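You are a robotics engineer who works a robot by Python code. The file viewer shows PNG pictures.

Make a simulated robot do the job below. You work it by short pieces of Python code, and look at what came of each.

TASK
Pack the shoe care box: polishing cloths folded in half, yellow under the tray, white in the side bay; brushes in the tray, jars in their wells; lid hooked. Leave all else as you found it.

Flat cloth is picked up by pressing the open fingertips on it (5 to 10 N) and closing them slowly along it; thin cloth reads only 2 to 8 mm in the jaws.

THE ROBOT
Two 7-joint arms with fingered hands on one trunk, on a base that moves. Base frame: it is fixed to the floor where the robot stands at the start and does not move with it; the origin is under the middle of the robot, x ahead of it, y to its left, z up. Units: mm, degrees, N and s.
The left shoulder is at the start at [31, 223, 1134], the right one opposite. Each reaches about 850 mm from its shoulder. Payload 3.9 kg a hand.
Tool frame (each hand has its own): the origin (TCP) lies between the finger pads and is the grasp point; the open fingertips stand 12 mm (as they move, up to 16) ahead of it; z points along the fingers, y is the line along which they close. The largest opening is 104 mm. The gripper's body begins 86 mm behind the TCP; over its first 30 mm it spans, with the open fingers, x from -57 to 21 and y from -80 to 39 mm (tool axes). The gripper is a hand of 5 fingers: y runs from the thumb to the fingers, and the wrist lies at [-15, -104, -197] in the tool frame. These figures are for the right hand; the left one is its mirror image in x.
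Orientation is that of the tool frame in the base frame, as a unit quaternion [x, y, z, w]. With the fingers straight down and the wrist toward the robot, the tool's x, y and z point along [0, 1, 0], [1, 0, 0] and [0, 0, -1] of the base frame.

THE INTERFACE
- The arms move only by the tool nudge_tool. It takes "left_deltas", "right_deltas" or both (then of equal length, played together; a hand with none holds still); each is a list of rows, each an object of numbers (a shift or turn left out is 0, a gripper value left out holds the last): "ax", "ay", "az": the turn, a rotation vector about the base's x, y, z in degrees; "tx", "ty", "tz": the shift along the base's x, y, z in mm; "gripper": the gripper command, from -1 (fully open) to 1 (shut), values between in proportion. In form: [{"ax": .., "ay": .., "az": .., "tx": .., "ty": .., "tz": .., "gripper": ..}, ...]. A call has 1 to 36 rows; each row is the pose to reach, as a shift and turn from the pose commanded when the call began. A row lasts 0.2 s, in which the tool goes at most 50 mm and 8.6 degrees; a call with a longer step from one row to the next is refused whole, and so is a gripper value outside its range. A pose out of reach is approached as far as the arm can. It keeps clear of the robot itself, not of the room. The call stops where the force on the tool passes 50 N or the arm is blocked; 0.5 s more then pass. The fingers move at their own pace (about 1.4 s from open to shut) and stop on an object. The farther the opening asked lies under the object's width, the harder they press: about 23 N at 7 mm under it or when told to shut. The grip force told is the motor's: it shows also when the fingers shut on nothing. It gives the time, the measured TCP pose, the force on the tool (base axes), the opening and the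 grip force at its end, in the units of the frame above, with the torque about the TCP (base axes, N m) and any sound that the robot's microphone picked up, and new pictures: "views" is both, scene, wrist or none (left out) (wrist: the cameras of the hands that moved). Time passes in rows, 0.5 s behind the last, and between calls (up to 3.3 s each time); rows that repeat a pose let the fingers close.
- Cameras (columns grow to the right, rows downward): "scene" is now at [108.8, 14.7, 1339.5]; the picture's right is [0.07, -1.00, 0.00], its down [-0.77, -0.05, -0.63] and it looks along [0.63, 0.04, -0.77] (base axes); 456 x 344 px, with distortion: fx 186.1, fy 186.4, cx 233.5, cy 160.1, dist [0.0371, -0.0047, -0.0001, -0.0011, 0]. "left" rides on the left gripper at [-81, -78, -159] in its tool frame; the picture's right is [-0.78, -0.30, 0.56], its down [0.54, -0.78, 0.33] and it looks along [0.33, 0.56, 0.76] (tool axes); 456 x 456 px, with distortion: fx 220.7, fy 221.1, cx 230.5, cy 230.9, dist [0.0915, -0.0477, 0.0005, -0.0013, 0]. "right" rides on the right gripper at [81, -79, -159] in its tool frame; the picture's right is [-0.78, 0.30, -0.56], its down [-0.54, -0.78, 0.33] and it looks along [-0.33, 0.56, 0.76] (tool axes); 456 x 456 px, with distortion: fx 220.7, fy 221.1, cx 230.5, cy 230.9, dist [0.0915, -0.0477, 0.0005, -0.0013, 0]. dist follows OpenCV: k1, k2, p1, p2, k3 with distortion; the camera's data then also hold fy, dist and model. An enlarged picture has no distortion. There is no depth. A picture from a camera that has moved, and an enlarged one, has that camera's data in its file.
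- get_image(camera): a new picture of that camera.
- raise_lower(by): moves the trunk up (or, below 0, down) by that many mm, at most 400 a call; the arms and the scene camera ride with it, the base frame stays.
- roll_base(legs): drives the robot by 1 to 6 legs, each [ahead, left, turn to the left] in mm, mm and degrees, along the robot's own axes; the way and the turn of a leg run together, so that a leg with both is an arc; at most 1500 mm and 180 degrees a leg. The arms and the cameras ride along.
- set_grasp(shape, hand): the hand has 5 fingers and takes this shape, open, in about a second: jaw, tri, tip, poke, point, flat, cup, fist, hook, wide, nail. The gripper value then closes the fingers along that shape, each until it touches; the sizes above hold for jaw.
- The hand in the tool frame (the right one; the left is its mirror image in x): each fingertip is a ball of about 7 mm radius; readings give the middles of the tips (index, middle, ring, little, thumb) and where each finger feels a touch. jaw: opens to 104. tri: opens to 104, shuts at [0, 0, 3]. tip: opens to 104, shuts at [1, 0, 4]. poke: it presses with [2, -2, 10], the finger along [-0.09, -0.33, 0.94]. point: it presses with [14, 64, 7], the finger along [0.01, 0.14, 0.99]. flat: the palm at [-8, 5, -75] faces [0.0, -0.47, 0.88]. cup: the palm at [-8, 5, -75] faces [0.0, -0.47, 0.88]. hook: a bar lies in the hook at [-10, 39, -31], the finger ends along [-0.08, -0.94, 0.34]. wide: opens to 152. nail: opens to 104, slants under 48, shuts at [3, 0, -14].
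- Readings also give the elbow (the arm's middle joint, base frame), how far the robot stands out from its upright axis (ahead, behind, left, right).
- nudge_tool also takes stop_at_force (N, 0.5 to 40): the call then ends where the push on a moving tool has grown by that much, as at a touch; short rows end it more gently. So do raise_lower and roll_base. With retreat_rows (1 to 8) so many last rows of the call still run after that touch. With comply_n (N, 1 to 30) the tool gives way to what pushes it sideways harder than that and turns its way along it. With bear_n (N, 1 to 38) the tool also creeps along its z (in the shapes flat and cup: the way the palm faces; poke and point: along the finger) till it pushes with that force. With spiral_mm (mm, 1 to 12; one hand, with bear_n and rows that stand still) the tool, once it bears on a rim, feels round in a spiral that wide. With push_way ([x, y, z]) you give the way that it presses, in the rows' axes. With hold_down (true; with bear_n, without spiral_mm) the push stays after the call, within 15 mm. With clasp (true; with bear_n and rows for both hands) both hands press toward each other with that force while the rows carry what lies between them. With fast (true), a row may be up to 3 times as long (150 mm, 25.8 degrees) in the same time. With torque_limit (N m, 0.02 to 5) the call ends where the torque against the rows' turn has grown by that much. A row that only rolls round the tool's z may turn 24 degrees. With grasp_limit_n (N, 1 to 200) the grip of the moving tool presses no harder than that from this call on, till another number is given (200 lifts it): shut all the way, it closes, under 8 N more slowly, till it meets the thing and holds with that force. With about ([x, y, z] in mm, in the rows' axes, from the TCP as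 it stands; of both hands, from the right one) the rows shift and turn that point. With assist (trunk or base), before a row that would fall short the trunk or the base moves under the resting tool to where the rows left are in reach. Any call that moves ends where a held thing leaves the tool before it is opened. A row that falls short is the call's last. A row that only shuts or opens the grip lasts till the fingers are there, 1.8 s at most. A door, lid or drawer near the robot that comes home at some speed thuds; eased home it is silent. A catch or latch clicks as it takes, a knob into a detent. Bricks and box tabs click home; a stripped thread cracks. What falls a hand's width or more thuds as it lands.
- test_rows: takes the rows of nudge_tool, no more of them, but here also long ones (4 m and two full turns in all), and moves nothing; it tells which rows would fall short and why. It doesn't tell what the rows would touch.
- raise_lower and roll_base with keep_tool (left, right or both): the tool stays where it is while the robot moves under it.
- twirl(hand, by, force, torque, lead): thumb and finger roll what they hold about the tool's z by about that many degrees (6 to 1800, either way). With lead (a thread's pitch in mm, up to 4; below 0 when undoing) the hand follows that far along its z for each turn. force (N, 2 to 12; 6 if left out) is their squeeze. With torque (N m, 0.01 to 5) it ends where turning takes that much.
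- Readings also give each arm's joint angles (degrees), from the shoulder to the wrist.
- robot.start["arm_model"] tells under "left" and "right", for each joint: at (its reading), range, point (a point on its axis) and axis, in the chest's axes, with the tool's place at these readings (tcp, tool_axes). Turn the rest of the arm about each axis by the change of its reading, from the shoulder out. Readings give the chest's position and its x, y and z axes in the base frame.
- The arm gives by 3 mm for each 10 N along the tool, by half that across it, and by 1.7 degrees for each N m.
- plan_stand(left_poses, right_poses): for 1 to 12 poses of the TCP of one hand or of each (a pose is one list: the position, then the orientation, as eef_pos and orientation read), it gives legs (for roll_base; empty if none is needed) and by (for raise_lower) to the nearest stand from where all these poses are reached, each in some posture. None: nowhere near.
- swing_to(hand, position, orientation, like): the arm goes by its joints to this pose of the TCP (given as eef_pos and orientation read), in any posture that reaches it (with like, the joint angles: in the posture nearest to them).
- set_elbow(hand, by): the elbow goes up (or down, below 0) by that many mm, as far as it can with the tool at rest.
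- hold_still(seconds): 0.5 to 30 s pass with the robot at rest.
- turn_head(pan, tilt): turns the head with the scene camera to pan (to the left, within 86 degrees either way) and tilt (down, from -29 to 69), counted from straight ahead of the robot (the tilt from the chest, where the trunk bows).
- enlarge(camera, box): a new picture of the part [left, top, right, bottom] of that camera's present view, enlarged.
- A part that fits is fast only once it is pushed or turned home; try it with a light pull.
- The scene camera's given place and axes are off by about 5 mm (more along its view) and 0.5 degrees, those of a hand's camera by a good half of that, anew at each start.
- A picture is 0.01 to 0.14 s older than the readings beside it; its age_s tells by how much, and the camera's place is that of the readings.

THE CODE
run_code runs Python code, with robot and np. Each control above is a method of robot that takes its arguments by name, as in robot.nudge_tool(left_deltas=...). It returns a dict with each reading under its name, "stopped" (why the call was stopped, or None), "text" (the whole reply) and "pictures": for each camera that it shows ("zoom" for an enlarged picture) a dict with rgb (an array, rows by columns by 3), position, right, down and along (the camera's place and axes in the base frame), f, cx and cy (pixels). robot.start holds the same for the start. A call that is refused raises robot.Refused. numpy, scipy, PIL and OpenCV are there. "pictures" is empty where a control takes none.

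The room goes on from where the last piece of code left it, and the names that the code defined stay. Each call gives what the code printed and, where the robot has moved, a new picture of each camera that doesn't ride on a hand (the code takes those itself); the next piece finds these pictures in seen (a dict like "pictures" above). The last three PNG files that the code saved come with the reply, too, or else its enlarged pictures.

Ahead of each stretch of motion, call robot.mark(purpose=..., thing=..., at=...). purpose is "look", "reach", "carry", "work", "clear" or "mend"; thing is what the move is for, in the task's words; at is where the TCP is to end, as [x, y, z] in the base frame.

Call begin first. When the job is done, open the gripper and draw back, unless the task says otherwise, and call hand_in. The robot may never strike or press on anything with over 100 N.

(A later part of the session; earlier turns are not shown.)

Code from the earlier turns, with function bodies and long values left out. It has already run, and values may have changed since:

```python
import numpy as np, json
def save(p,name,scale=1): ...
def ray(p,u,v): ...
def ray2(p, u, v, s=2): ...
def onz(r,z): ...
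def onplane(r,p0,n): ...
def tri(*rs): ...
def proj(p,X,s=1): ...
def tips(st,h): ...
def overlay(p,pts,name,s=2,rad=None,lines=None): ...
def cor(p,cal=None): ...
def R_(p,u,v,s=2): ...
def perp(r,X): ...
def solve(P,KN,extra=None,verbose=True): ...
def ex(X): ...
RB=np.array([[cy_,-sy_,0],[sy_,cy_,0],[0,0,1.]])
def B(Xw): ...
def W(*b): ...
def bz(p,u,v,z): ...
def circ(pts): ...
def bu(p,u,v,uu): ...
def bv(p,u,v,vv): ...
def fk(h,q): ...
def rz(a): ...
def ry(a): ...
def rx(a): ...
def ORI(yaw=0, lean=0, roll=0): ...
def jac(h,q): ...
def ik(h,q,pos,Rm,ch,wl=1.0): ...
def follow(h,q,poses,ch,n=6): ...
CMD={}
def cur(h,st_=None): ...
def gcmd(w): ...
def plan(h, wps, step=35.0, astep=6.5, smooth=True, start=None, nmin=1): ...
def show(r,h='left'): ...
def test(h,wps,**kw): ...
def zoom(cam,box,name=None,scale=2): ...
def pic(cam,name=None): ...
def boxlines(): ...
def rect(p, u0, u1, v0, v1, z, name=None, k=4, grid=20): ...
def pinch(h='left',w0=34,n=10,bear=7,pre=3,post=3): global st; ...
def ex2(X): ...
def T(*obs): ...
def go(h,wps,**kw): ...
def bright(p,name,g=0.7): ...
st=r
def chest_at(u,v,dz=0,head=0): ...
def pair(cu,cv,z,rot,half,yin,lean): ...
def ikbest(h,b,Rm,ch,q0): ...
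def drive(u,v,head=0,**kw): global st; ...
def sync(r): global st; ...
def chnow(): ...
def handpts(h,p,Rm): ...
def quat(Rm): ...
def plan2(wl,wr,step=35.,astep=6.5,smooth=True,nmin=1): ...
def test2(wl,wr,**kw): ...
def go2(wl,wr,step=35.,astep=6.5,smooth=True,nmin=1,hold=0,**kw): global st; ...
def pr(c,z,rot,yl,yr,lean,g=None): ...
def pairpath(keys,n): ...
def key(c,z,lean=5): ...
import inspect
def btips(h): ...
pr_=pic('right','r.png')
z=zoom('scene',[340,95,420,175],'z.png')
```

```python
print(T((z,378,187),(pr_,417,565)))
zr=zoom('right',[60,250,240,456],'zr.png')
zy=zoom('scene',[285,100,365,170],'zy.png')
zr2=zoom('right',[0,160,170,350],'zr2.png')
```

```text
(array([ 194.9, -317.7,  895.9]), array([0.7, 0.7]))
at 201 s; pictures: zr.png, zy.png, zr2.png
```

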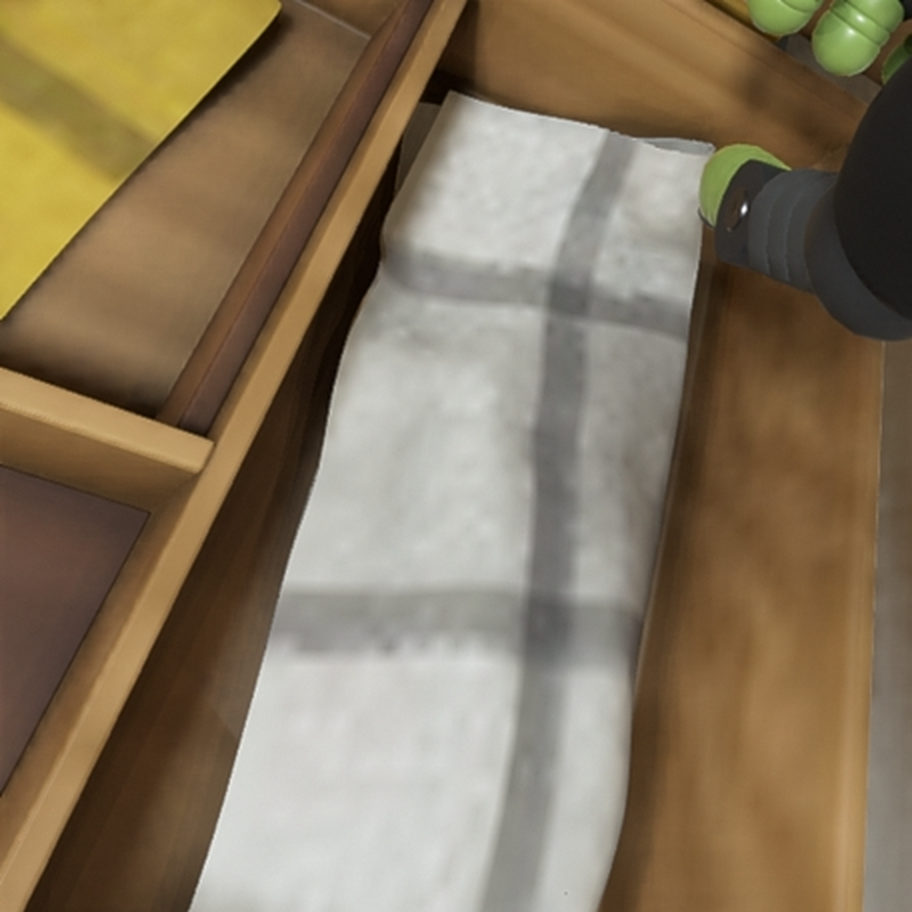

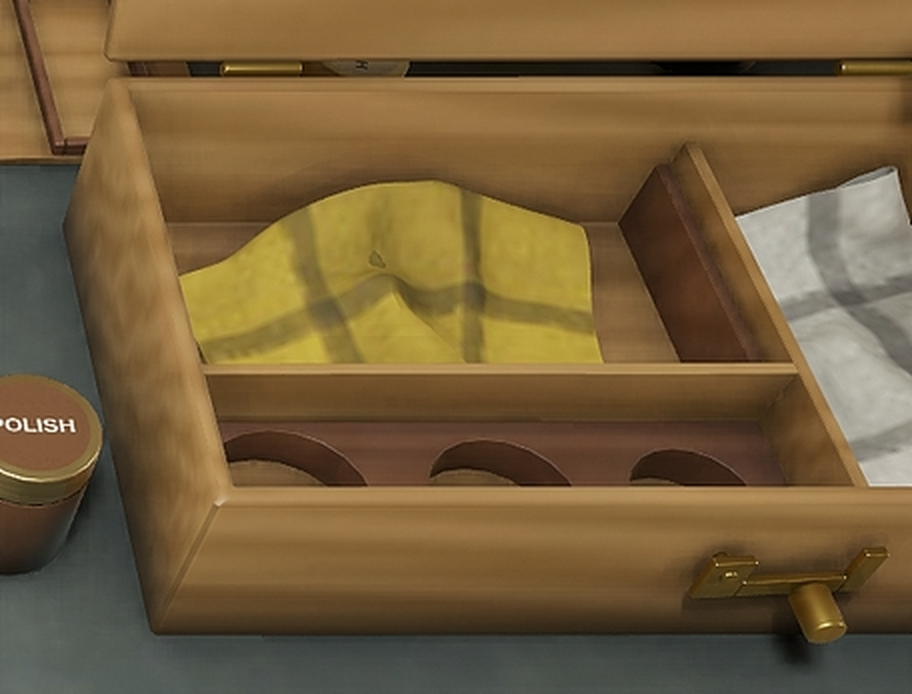

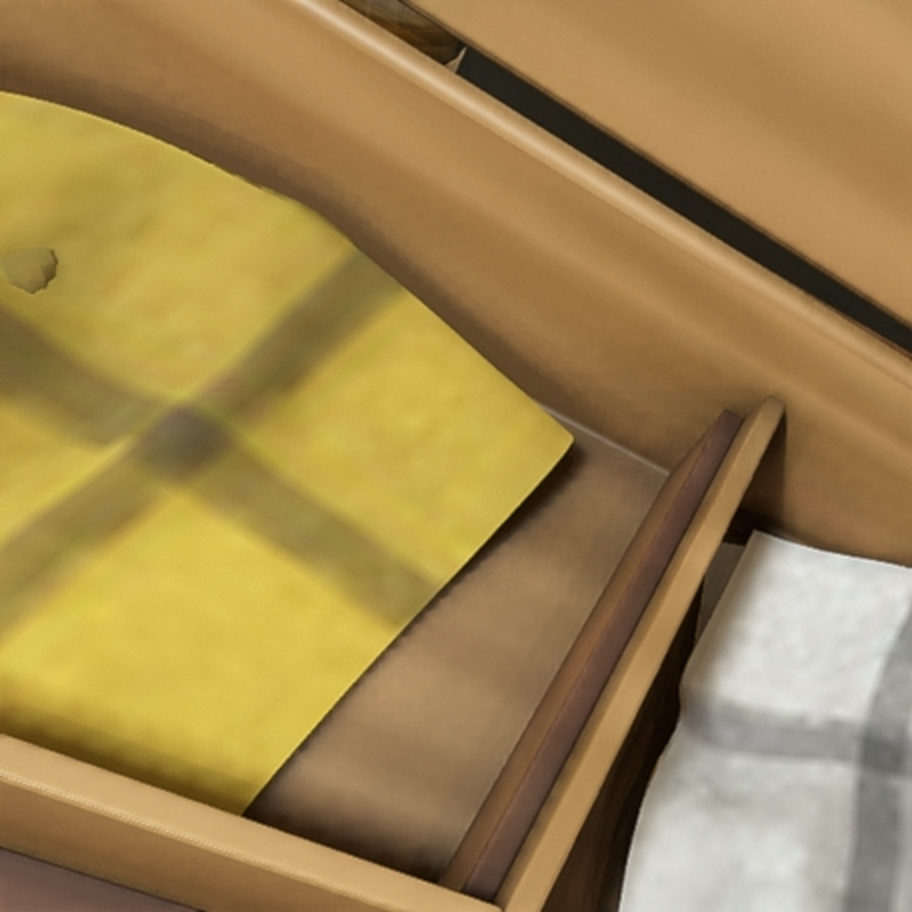

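```python
print('stripe1',T((z,335,300),(zr,570,300)),'stripe2',T((z,447,412),(zr,548,630)),'end',T((z,316,208),(zr,618,135)))
print('y corner',T((zy,586,226),(zr2,572,437)),'cross',T((zy,472,295),(zr2,178,445)),'blob',T((zy,377,259),(zr2,30,268)),'edge stripe',T((zy,470,193),(zr2,380,268)))
print(bz(zr,540,910,862))
print(robot.start['arm_model']['right'])
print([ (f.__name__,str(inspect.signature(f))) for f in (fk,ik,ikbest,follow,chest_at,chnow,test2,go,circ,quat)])
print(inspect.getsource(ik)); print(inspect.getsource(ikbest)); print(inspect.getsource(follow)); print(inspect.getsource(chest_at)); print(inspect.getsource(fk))
```

```text
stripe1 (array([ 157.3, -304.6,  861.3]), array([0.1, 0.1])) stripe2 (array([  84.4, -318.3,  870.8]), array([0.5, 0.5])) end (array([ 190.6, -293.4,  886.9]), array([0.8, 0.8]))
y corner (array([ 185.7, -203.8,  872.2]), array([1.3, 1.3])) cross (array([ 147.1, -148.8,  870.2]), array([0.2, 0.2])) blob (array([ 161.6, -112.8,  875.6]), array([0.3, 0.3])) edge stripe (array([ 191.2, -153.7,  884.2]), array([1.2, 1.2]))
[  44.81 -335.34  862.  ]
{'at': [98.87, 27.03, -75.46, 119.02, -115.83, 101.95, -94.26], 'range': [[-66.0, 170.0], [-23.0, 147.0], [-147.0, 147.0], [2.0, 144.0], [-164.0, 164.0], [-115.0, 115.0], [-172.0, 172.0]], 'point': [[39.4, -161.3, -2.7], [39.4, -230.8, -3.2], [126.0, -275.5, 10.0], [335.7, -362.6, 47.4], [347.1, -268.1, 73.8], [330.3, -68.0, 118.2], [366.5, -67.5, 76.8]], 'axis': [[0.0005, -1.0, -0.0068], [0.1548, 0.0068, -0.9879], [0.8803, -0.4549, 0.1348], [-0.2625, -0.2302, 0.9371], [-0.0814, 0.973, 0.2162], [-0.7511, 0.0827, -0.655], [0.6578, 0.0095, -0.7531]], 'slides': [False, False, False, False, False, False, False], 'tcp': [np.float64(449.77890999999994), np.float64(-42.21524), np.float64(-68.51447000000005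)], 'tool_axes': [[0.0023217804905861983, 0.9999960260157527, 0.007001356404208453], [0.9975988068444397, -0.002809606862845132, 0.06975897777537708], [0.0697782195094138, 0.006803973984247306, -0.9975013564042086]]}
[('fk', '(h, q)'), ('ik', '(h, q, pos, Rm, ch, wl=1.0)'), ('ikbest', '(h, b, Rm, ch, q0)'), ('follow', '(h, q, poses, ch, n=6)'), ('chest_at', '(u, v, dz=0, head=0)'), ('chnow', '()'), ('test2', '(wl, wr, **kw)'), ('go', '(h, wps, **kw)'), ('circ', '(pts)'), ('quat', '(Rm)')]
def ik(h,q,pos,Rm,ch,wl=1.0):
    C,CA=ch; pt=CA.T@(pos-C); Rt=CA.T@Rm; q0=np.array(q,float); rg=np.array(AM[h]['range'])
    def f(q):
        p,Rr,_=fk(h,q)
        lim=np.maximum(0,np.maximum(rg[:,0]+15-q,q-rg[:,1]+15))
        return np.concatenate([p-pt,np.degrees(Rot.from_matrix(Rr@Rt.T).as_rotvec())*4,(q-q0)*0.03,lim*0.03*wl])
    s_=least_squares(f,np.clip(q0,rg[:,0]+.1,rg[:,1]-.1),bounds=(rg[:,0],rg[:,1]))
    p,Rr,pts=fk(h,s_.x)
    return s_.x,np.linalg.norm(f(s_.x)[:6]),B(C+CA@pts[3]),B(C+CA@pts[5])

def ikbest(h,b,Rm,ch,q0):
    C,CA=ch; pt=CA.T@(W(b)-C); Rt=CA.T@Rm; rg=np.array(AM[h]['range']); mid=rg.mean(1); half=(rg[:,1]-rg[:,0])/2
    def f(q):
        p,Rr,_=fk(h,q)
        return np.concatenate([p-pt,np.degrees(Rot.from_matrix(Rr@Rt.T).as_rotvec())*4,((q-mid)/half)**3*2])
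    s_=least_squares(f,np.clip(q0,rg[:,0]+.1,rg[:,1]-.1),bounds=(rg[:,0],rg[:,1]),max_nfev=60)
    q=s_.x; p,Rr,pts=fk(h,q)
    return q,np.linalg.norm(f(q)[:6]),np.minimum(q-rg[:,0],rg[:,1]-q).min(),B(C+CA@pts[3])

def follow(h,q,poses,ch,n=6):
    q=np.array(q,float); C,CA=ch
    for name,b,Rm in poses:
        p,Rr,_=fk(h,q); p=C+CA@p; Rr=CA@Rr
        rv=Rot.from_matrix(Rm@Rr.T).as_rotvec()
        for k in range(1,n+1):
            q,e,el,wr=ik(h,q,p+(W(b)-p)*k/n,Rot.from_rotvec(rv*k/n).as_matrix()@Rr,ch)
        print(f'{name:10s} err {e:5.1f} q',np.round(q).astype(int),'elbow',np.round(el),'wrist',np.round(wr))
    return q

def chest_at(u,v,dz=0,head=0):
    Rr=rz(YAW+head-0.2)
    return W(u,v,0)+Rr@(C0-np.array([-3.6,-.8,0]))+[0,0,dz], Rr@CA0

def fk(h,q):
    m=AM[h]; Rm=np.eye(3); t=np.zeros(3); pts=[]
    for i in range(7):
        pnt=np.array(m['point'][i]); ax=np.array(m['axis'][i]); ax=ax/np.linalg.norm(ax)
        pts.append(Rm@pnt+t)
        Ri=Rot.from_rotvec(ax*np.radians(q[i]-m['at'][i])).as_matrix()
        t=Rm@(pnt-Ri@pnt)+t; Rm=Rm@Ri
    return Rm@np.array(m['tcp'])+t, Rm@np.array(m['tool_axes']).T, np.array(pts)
at 201 s; pictures: none, as the robot has not moved
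```

```python
print(CMD['right'][2])
test('right',[((85,-294,935),ORI(0,-12,-8),gcmd(7)),((69,-296,880),ORI(0,-17,-8),gcmd(7)),((51,-296,870),ORI(0,-17,-8),gcmd(7))])
q=st['right_joint angles']
ch=chnow()
q1=follow('right',q,[('press',(69,-296,872),ORI(0,-17,-8)),('up',(70,-280,980),ORI(10,-5,0)),('pre',(135,-112,960),ORI(85,0,0)),('pinch',(135,-112,872),ORI(85,0,0)),('lift',(135,-112,1040),ORI(85,0,0)),('mid',(70,60,1040),ORI(0,0,0)),('m2',(30,150,1000),ORI(-50,0,0)),('lay',(20,170,880),ORI(-90,0,0))],ch)
for v0 in (300,400):
    print(v0); ch2=chest_at(-443,v0,70)
    follow('right',q1,[('mid',(70,60,1040),ORI(0,0,0)),('m2',(30,150,1000),ORI(-50,0,0)),('lay',(20,170,880),ORI(-90,0,0))],ch2)
rect(zy,70,205,-240,0,868,'top.png',k=4)
```

```text
0.5384615384615384
8 rows: ['every row is in reach', 'right fingertips at the last pose, as now bent (base frame): [[520.0, 1.0, 860.0], [522.0, -15.0, 863.0], [526.0, -31.0, 869.0], [533.0, -43.0, 881.0], [484.0, -8.0, 874.0]]']
press      err   0.0 q [ 43  53 -30  72  52 -77  -1] elbow [-277. -286. 1062.] wrist [  25. -293. 1091.]
up         err   0.0 q [ 43  61 -20  81  68 -78  -8] elbow [-301. -311. 1089.] wrist [ -13. -320. 1183.]
pre        err   0.0 q [ 71  29 -34  38  79 -99 -84] elbow [-147. -179. 1116.] wrist [ 150. -220. 1155.]
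pinch      err   0.0 q [ 67  26 -35  26  78 -91 -94] elbow [-145. -160. 1094.] wrist [ 150. -220. 1067.]
lift       err   0.0 q [  79   30  -35   38   81 -105  -79] elbow [-139. -181. 1155.] wrist [ 150. -220. 1235.]
mid        err   0.0 q [  57   26  -38  109   33 -106   44] elbow [-170. -160. 1046.] wrist [ -36.   35. 1235.]
m2         err   0.0 q [  90   13  -90   98   60 -115  129] elbow [-103.  -84. 1196.] wrist [ -57.  215. 1195.]
lay        err   0.0 q [  86   -2 -107   71   80 -108  164] elbow [-102.    4. 1166.] wrist [  -5.  276. 1075.]
300
mid        err   0.0 q [ 118   58 -114  114   67  -61   63] elbow [-234. -191. 1274.] wrist [ -36.   35. 1235.]
m2         err   0.0 q [ 111   29 -111  114   71  -97  133] elbow [-125.  -67. 1282.] wrist [ -57.  215. 1195.]
lay        err   0.0 q [  94   15 -114   91   81 -102  168] elbow [ -88.   12. 1197.] wrist [  -5.  276. 1075.]
400
mid        err   0.0 q [ 120   70 -116  109   73  -57   44] elbow [-292. -125. 1252.] wrist [ -36.   35. 1235.]
m2         err   0.0 q [ 113   47 -115  119   64  -94  122] elbow [-183.  -49. 1273.] wrist [ -57.  215. 1195.]
lay        err   0.0 q [  95   31 -114  100   73 -101  161] elbow [-120.   24. 1198.] wrist [  -5.  276. 1075.]
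at 201 s; pictures: scene, top.png
```

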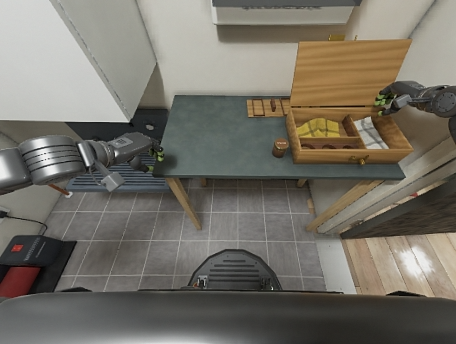

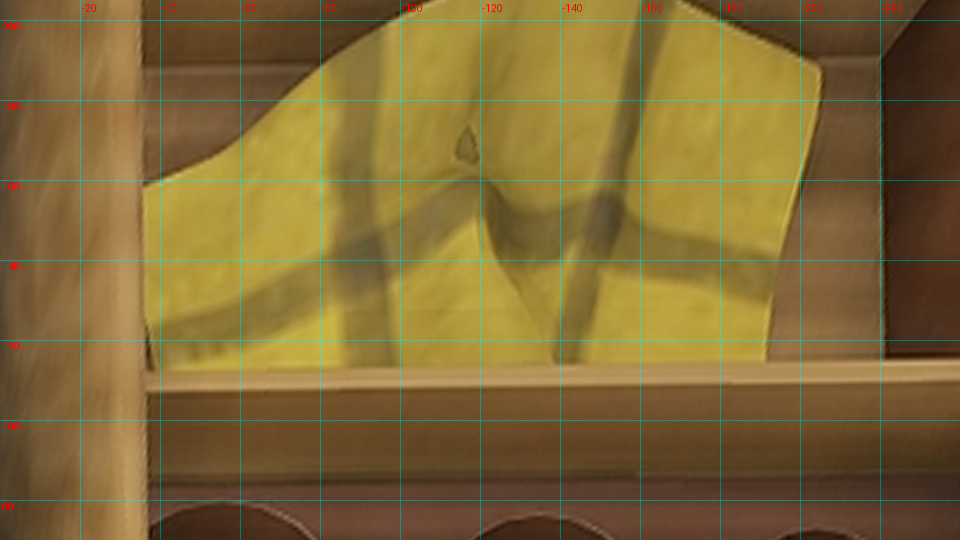

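```python
robot.mark(purpose='reach',thing='white polishing cloth',at=W(69,-296,877).tolist())
r=go('right',[((88,-292,935),ORI(0,-10,-7),gcmd(7)),((70,-295,884),ORI(0,-16,-7),gcmd(7))],step=25,astep=5)
pw0=pic('right','r0.png')
print(btips('right'))
```

```text
right B [  70.4 -297.6  883.5] z [-0.28 -0.12 -0.95] y [ 0.96 -0.   -0.28] F [-0.1  0.   0.5] w 7.1 gf 0.1 elbow [-277. -283. 1070.] q [ 44  54 -30  72  53 -77  -1] stop: None
    right joints allow a turn about the tool's z of: [120.0, -50.0]
[[  78. -292.  877.]
 [  80. -309.  878.]
 [  82. -325.  884.]
 [  87. -338.  896.]
 [  59. -298.  884.]]
at 203 s; pictures: scene, r0.png
```

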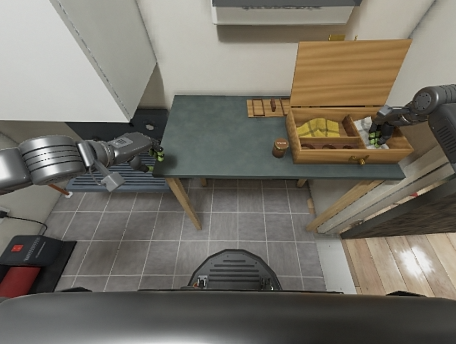

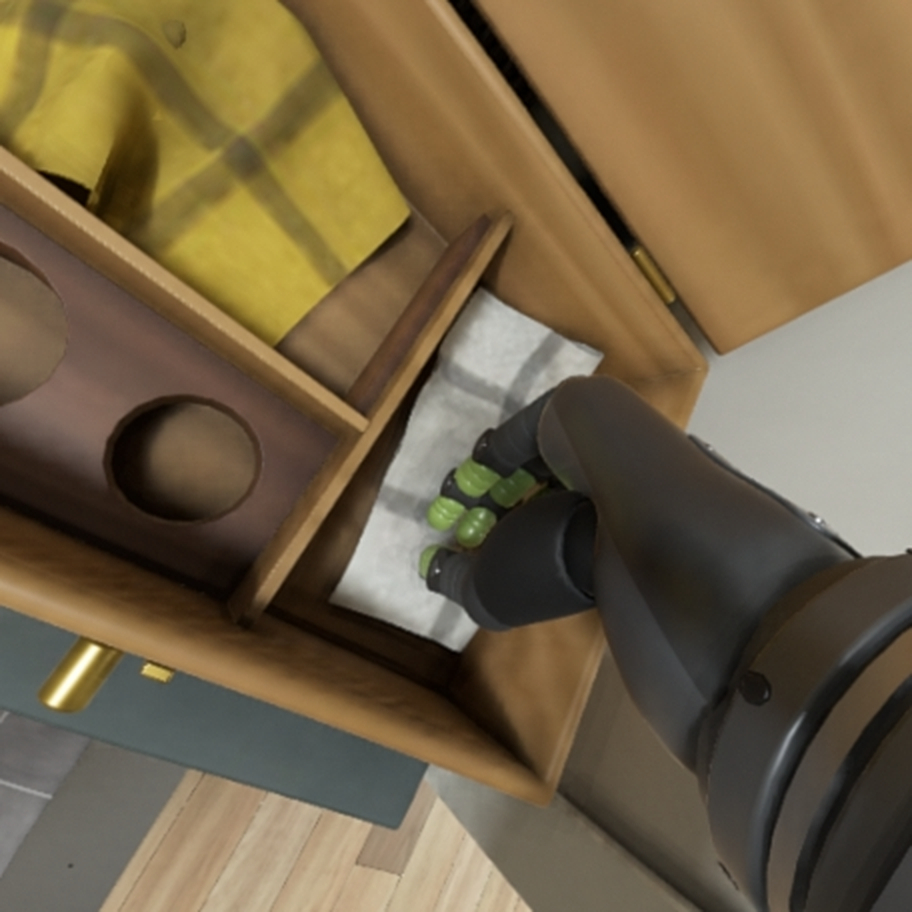

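```python
print(bz(pw0,333,600,862).round(),bz(pw0,460,652,864).round())
robot.mark(purpose='work',thing='white polishing cloth',at=W(50,-294,872).tolist())
d=RB@np.array([-17,3,0.])
rows=[dict(gripper=gcmd(7))]*5+[dict(tx=float(d[0]*k/6),ty=float(d[1]*k/6),gripper=gcmd(7)) for k in range(1,7)]+[dict(tx=float(d[0]),ty=float(d[1]),gripper=gcmd(7))]
r=robot.nudge_tool(right_deltas=rows,bear_n=4); sync(r); show(r,'right'); print(btips('right'))
pw1=pic('right','r1.png'); z=zoom('scene',[340,95,420,175],'z.png')
```

```text
[  27. -274.  862.] [  33. -343.  864.]
right B [  50.5 -295.1  874.4] z [-0.28 -0.12 -0.95] y [ 0.96  0.   -0.28] F [0.9 1.1 3.6] w 6.9 gf 0.1 elbow [-296. -291. 1066.] q [ 39  56 -28  77  54 -76   1] stop: None
    right joints allow a turn about the tool's z of: [130.0, -60.0]
[[  58. -289.  867.]
 [  60. -307.  869.]
 [  62. -323.  875.]
 [  67. -336.  887.]
 [  39. -296.  875.]]
at 205 s; pictures: scene, r1.png, z.png
```

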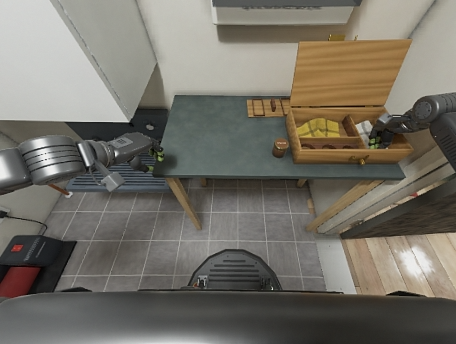

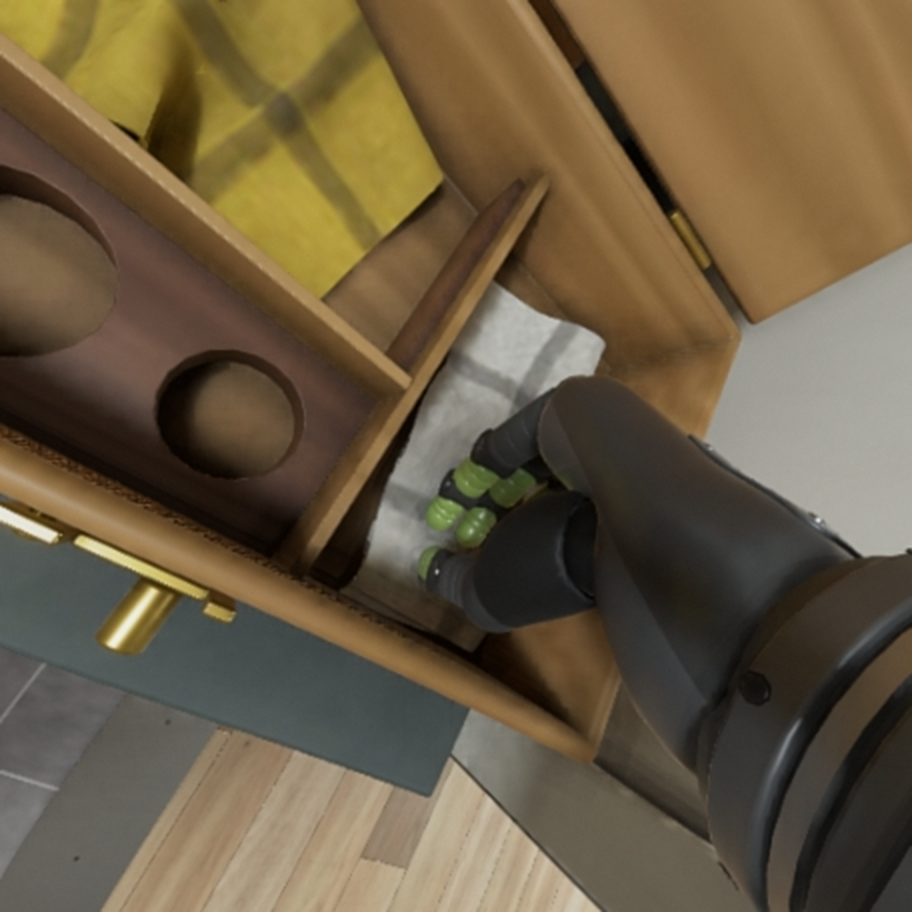

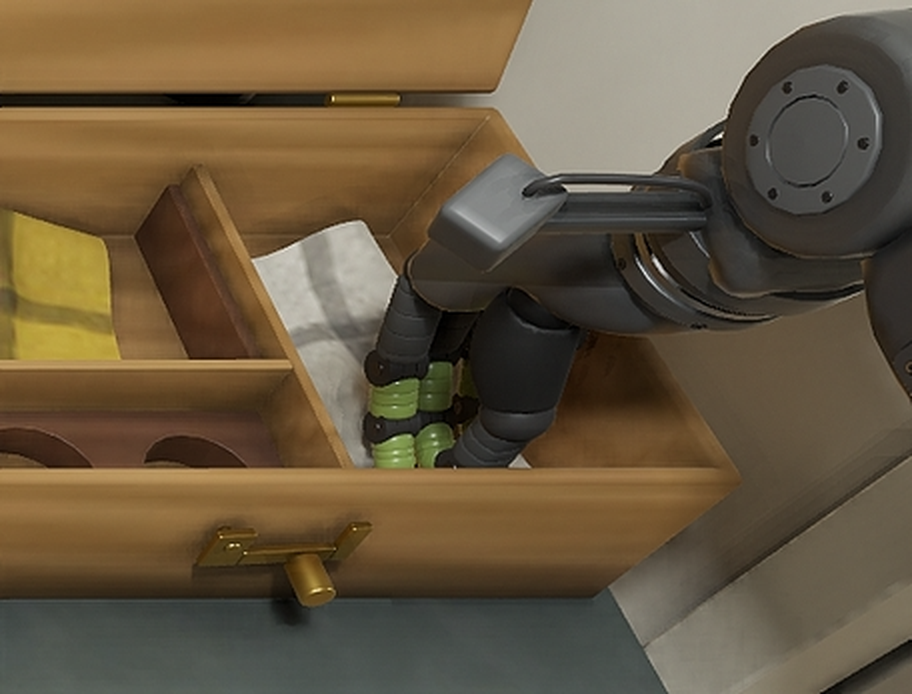

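```python
robot.mark(purpose='clear',thing='white polishing cloth',at=W(95,-235,975).tolist())
r=go('right',[((56,-293,900),ORI(0,-15,-6),gcmd(7)),((72,-282,955),ORI(8,-8,-3),gcmd(14)),((95,-235,975),ORI(30,-3,0),gcmd(30))],step=30,astep=7)
pw2=pic('right','r1.png'); z=zoom('scene',[285,95,420,175],'z.png')
rect(pw2,0,205,-360,-20,864,'top.png',k=3)
```

```text
right B [  94.6 -237.2  973.9] z [-0.04 -0.03 -1.  ] y [ 0.87  0.5  -0.05] F [ 0.5 -0.2 -0.4] w 28.6 gf 0.0 elbow [-270. -280. 1082.] q [ 48  54 -23  75  73 -80 -28] stop: None
    right joints allow a turn about the tool's z of: [110.0, -60.0]
at 207 s; pictures: scene, r1.png, z.png, top.png
```

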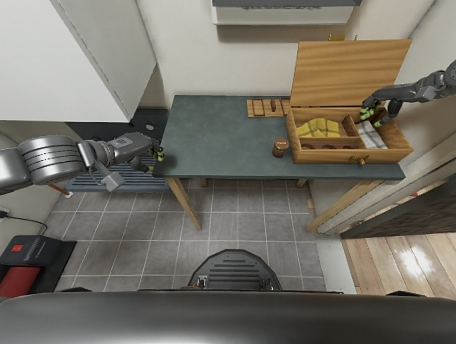

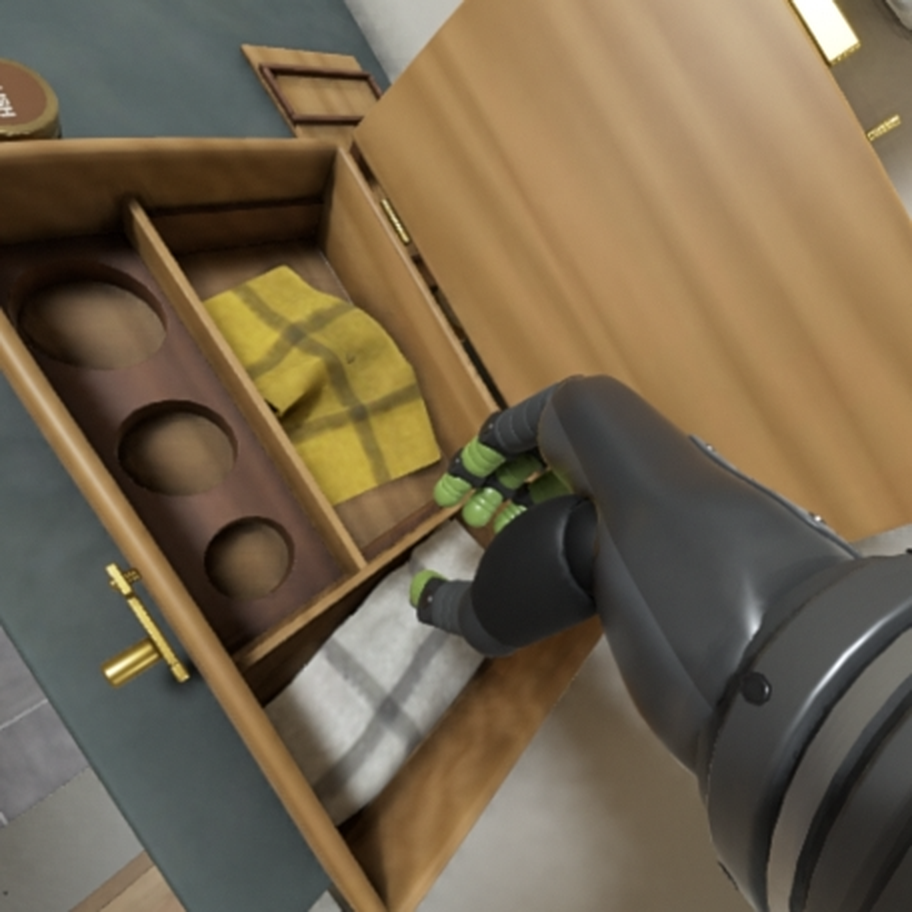

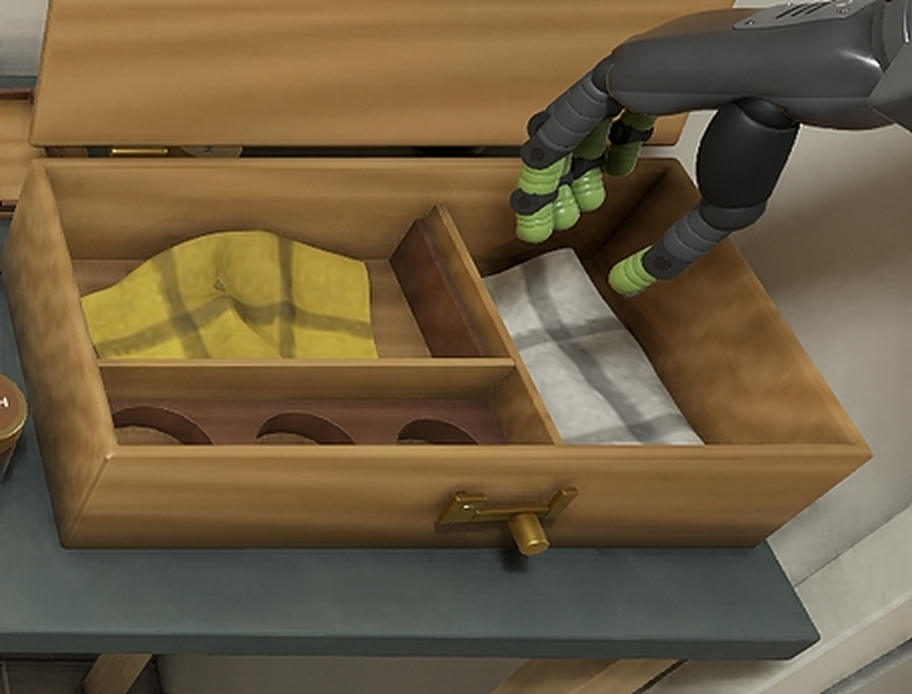

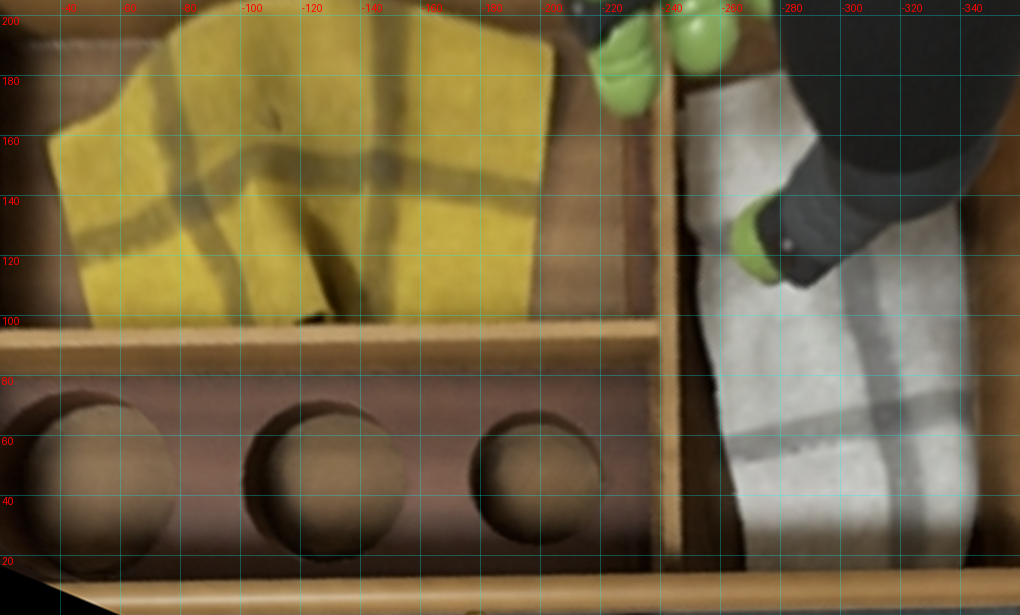

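```python
print(T((pw2,282,413),(pw0,92,203),), T((pw2,327,352),(zy,395,292)))
robot.mark(purpose='mend',thing='yellow polishing cloth',at=W(122,-117,925).tolist())
wp=[((112,-160,965),ORI(62,0,0),gcmd(42)),((122,-119,925),ORI(86,0,0),gcmd(46))]
t=test('right',wp+[((122,-119,870),ORI(86,0,0),gcmd(46))],astep=7.5)
if 'every row' in t['text']:
    r=go('right',wp,astep=7.5)
    py=pic('right','r1.png'); z=zoom('scene',[285,95,375,165],'z.png'); print(btips('right'))
```

```text
(array([  92.7, -136.2,  885.9]), array([0.6, 0.6])) (array([ 137.6, -110.1,  884.6]), array([2.1, 2.1]))
10 rows: ['every row is in reach', 'right fingertips at the last pose, as now bent (base frame): [[551.0, 202.0, 866.0], [568.0, 202.0, 866.0], [585.0, 203.0, 869.0], [600.0, 205.0, 881.0], [559.0, 157.0, 867.0]]']
right B [ 121.7 -117.6  926.1] z [-0.01  0.   -1.  ] y [0.06 1.   0.  ] F [ 0.1 -0.2 -0.1] w 44.5 gf 0.0 elbow [-170. -188. 1089.] q [ 63  33 -33  45  82 -97 -84] stop: None
    right joints allow a turn about the tool's z of: [160.0, -20.0]
[[ 117.  -87.  923.]
 [ 135.  -88.  922.]
 [ 151.  -89.  926.]
 [ 166.  -88.  938.]
 [ 120. -148.  923.]]
at 209 s; pictures: scene, r1.png, z.png
```

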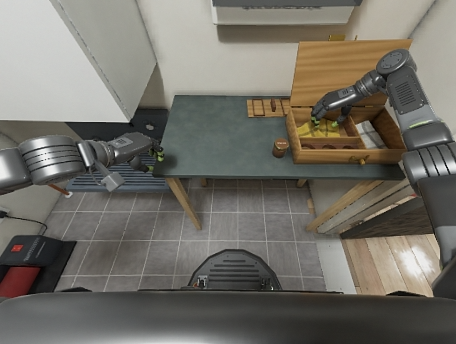

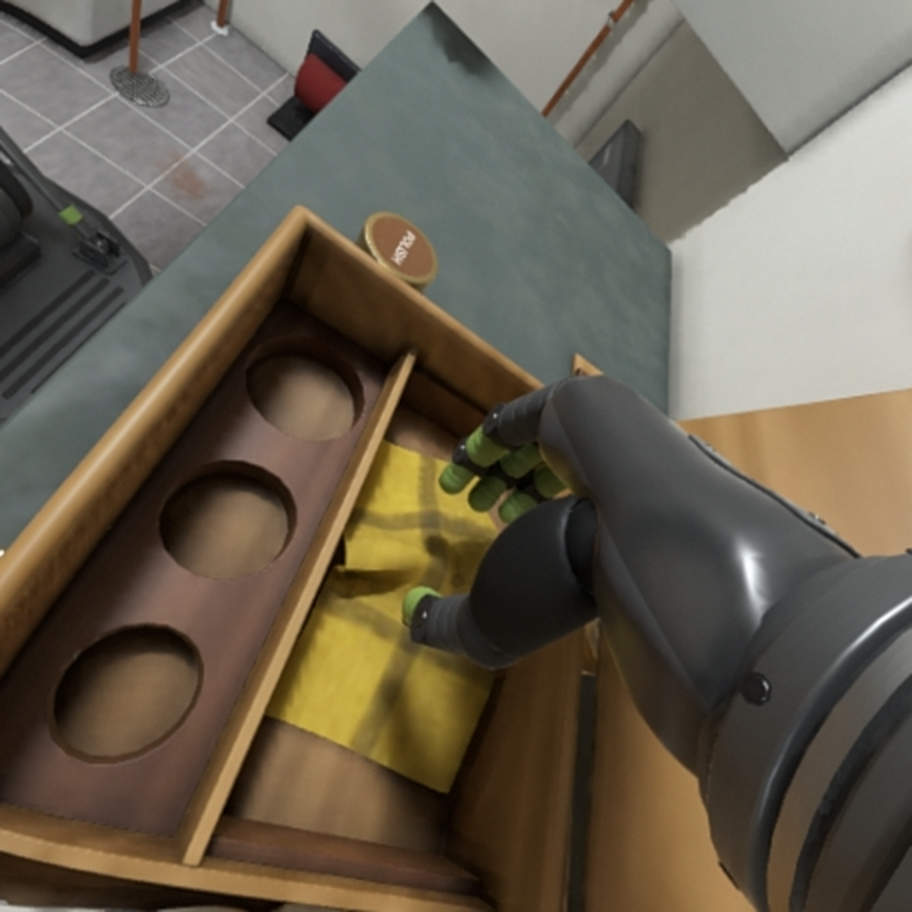

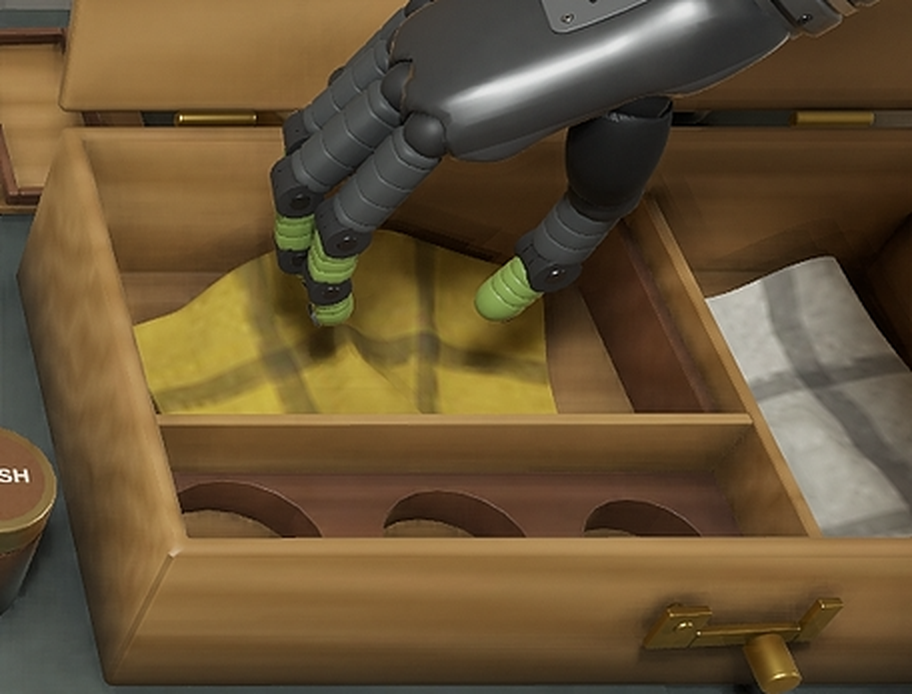

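```python
robot.mark(purpose='mend',thing='yellow polishing cloth',at=W(121,-120,871).tolist())
r=go('right',[((121,-120,873),ORI(87,0,0),gcmd(46))],step=22)
r=pinch('right',w0=45,n=8,bear=4,pre=1,post=2)
py1=pic('right','r0.png')
if r['right_grip_width']>1.5:
    robot.mark(purpose='mend',thing='yellow polishing cloth',at=W(118,-116,1050).tolist())
    r=go('right',[((123,-120,930),ORI(87,0,0),1.0),((118,-116,1045),ORI(80,4,0),1.0)],step=28)
    py=pic('right','r1.png'); z=zoom('scene',[275,50,395,170],'z.png')
```

```text
right B [ 121.1 -118.4  869.7] z [ 0.  0. -1.] y [0.06 1.   0.  ] F [0.2 0.2 1. ] w 44.5 gf 0.0 elbow [-170. -180. 1077.] q [ 60  31 -33  39  81 -93 -91] stop: None
    right joints allow a turn about the tool's z of: [220.0, -10.0]
right B [ 121.2 -118.3  869.4] z [ 0.01 -0.   -1.  ] y [ 0.06  1.   -0.  ] F [0.2 0.2 4.6] w 9.7 gf 12.0 elbow [-174. -180. 1072.] q [ 60  31 -33  40  80 -92 -91] stop: None
    left_mean force: [-0.01, -0.1, 0.0]
    right_mean force: [-0.2, 0.36, 3.55]
    right joints allow a turn about the tool's z of: [220.0, -10.0]
[[5.1, 8.7, 2.8], [-11.3, 11.5, 1.9], [-27.7, 6.8, 0.1], [-43.0, 9.7, -11.5], [1.9, -5.0, 1.1]]
right B [ 117.6 -114.2 1042.1] z [ 0.01  0.07 -1.  ] y [0.17 0.98 0.07] F [-0.5  0.8 -0.2] w 8.0 gf 12.1 elbow [-171. -209. 1117.] q [  69   36  -26   55   84 -104  -68] stop: None
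    right joints allow a turn about the tool's z of: [220.0, -30.0]
at 218 s; pictures: scene, r0.png, r1.png, z.png
```

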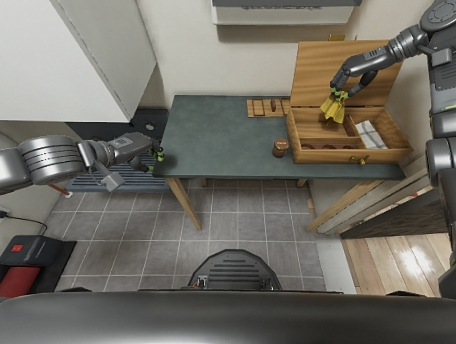

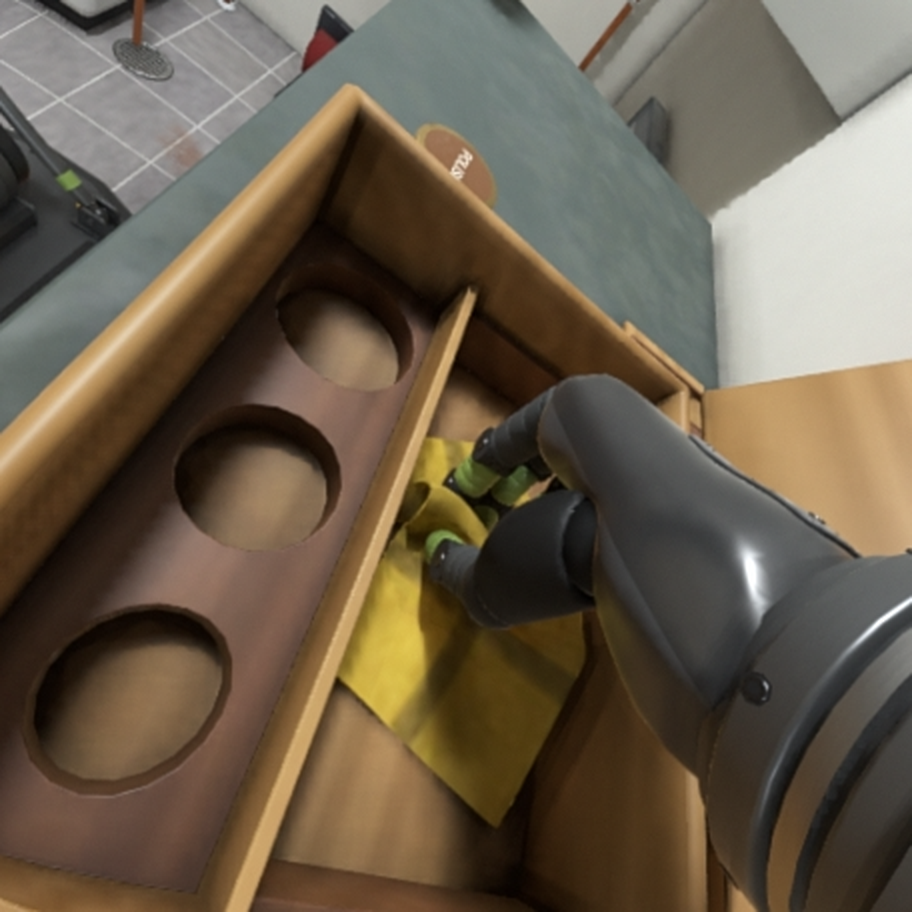

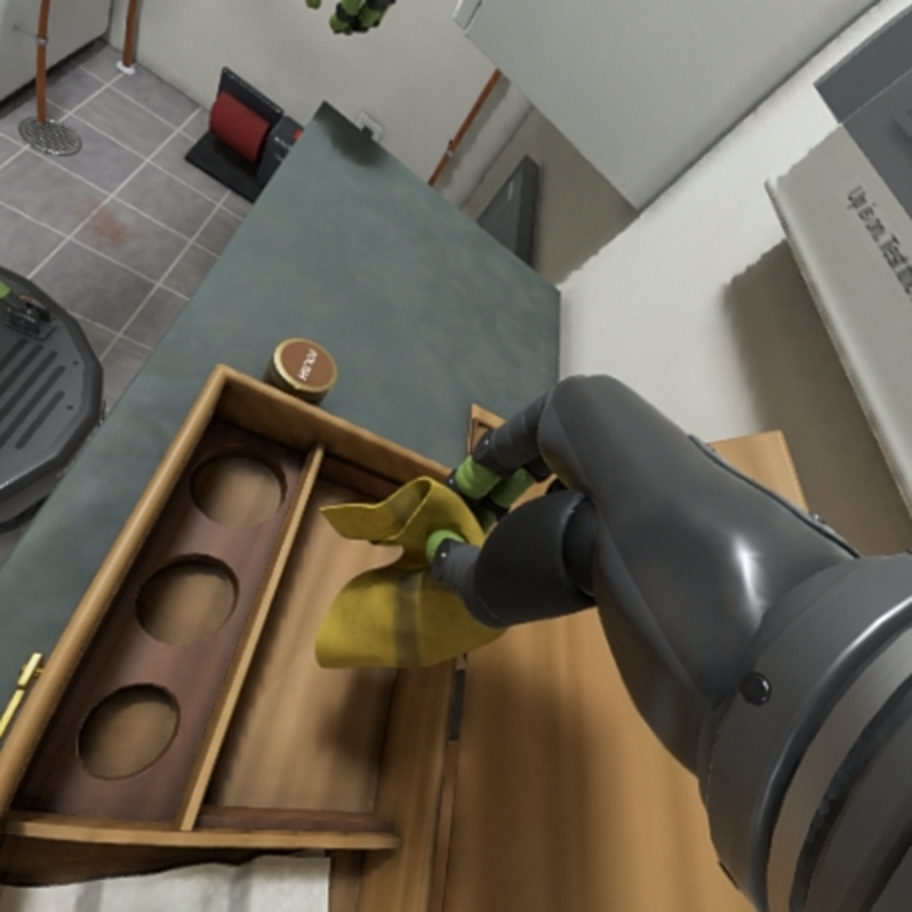

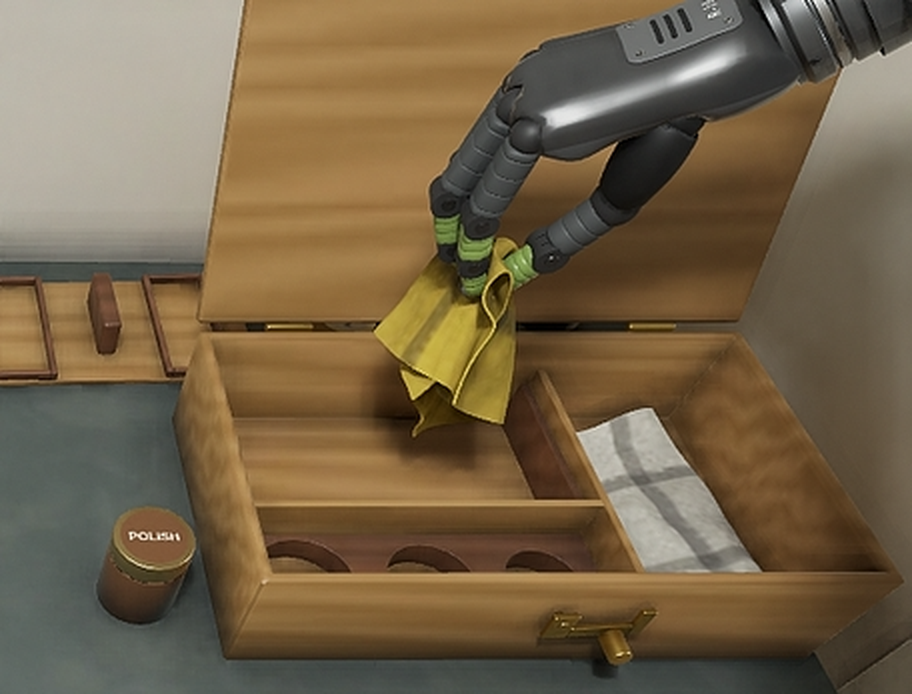

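```python
print(bv(z,415,435,-105).round(), bv(z,505,423,-145).round())
wp=[((75,20,1050),ORI(10,6,0),1.0),((10,150,1025),ORI(-45,4,0),1.0),((-18,200,990),ORI(-76,0,0),1.0)]
t=test('right',wp+[((-5,200,930),ORI(-76,0,0),1.0),((25,200,875),ORI(-76,0,0),1.0)],astep=7.5)
print(t['text'])
q1=follow('right',st['right_joint angles'],[('a',w[0],w[1]) for w in wp]+[('lay',(25,200,875),ORI(-76,0,0))],chnow())
```

```text
[  95. -105.  946.] [  85. -145.  966.]
25 rows: ['every row is in reach', 'right fingertips at the last pose, as now bent (base frame): [[438.0, 477.0, 873.0], [423.0, 471.0, 873.0], [406.0, 469.0, 875.0], [392.0, 462.0, 888.0], [429.0, 488.0, 875.0]]']
every row is in reach
right fingertips at the last pose, as now bent (base frame): [[438.0, 477.0, 873.0], [423.0, 471.0, 873.0], [406.0, 469.0, 875.0], [392.0, 462.0, 888.0], [429.0, 488.0, 875.0]]
a          err   0.0 q [ 50  31 -27 113  37 -98  29] elbow [-199. -190. 1029.] wrist [ -45.  -26. 1233.]
a          err   0.0 q [  96   13  -94  105   64 -115  131] elbow [-103.  -85. 1231.] wrist [ -92.  217. 1212.]
a          err   0.0 q [ 104   -3 -108   87   93 -108  162] elbow [-107.    9. 1271.] wrist [ -68.  297. 1185.]
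lay        err   0.0 q [  93   -9 -120   72   86  -96  156] elbow [-105.   38. 1205.] wrist [ -25.  297. 1070.]
at 218 s; pictures: scene
```

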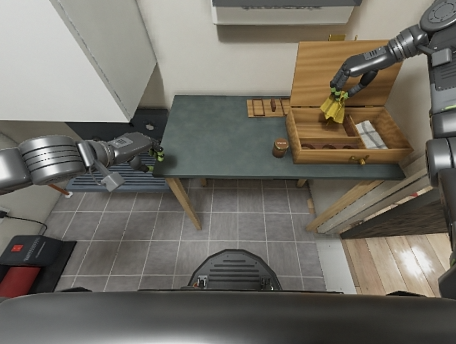

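```python
robot.mark(purpose='mend',thing='yellow polishing cloth',at=W(-18,200,985).tolist())
wp[-1]=((-15,200,985),ORI(-76,0,0),1.0)
r=go('right',wp,astep=7.5)
py=pic('right','r1.png'); pl=pic('left','l.png'); z=zoom('scene',[170,90,290,210],'z.png')
```

```text
right B [-16.8 197.7 986.8] z [-0. -0. -1.] y [ 0.24 -0.97  0.  ] F [-0.4 -0.9  0.2] w 8.0 gf 11.6 elbow [ -99.   -2. 1241.] q [  97    0 -102   86   85 -114  160] stop: None
    right joints allow a turn about the tool's z of: [40.0, -320.0]
at 223 s; pictures: scene, r1.png, l.png, z.png
```

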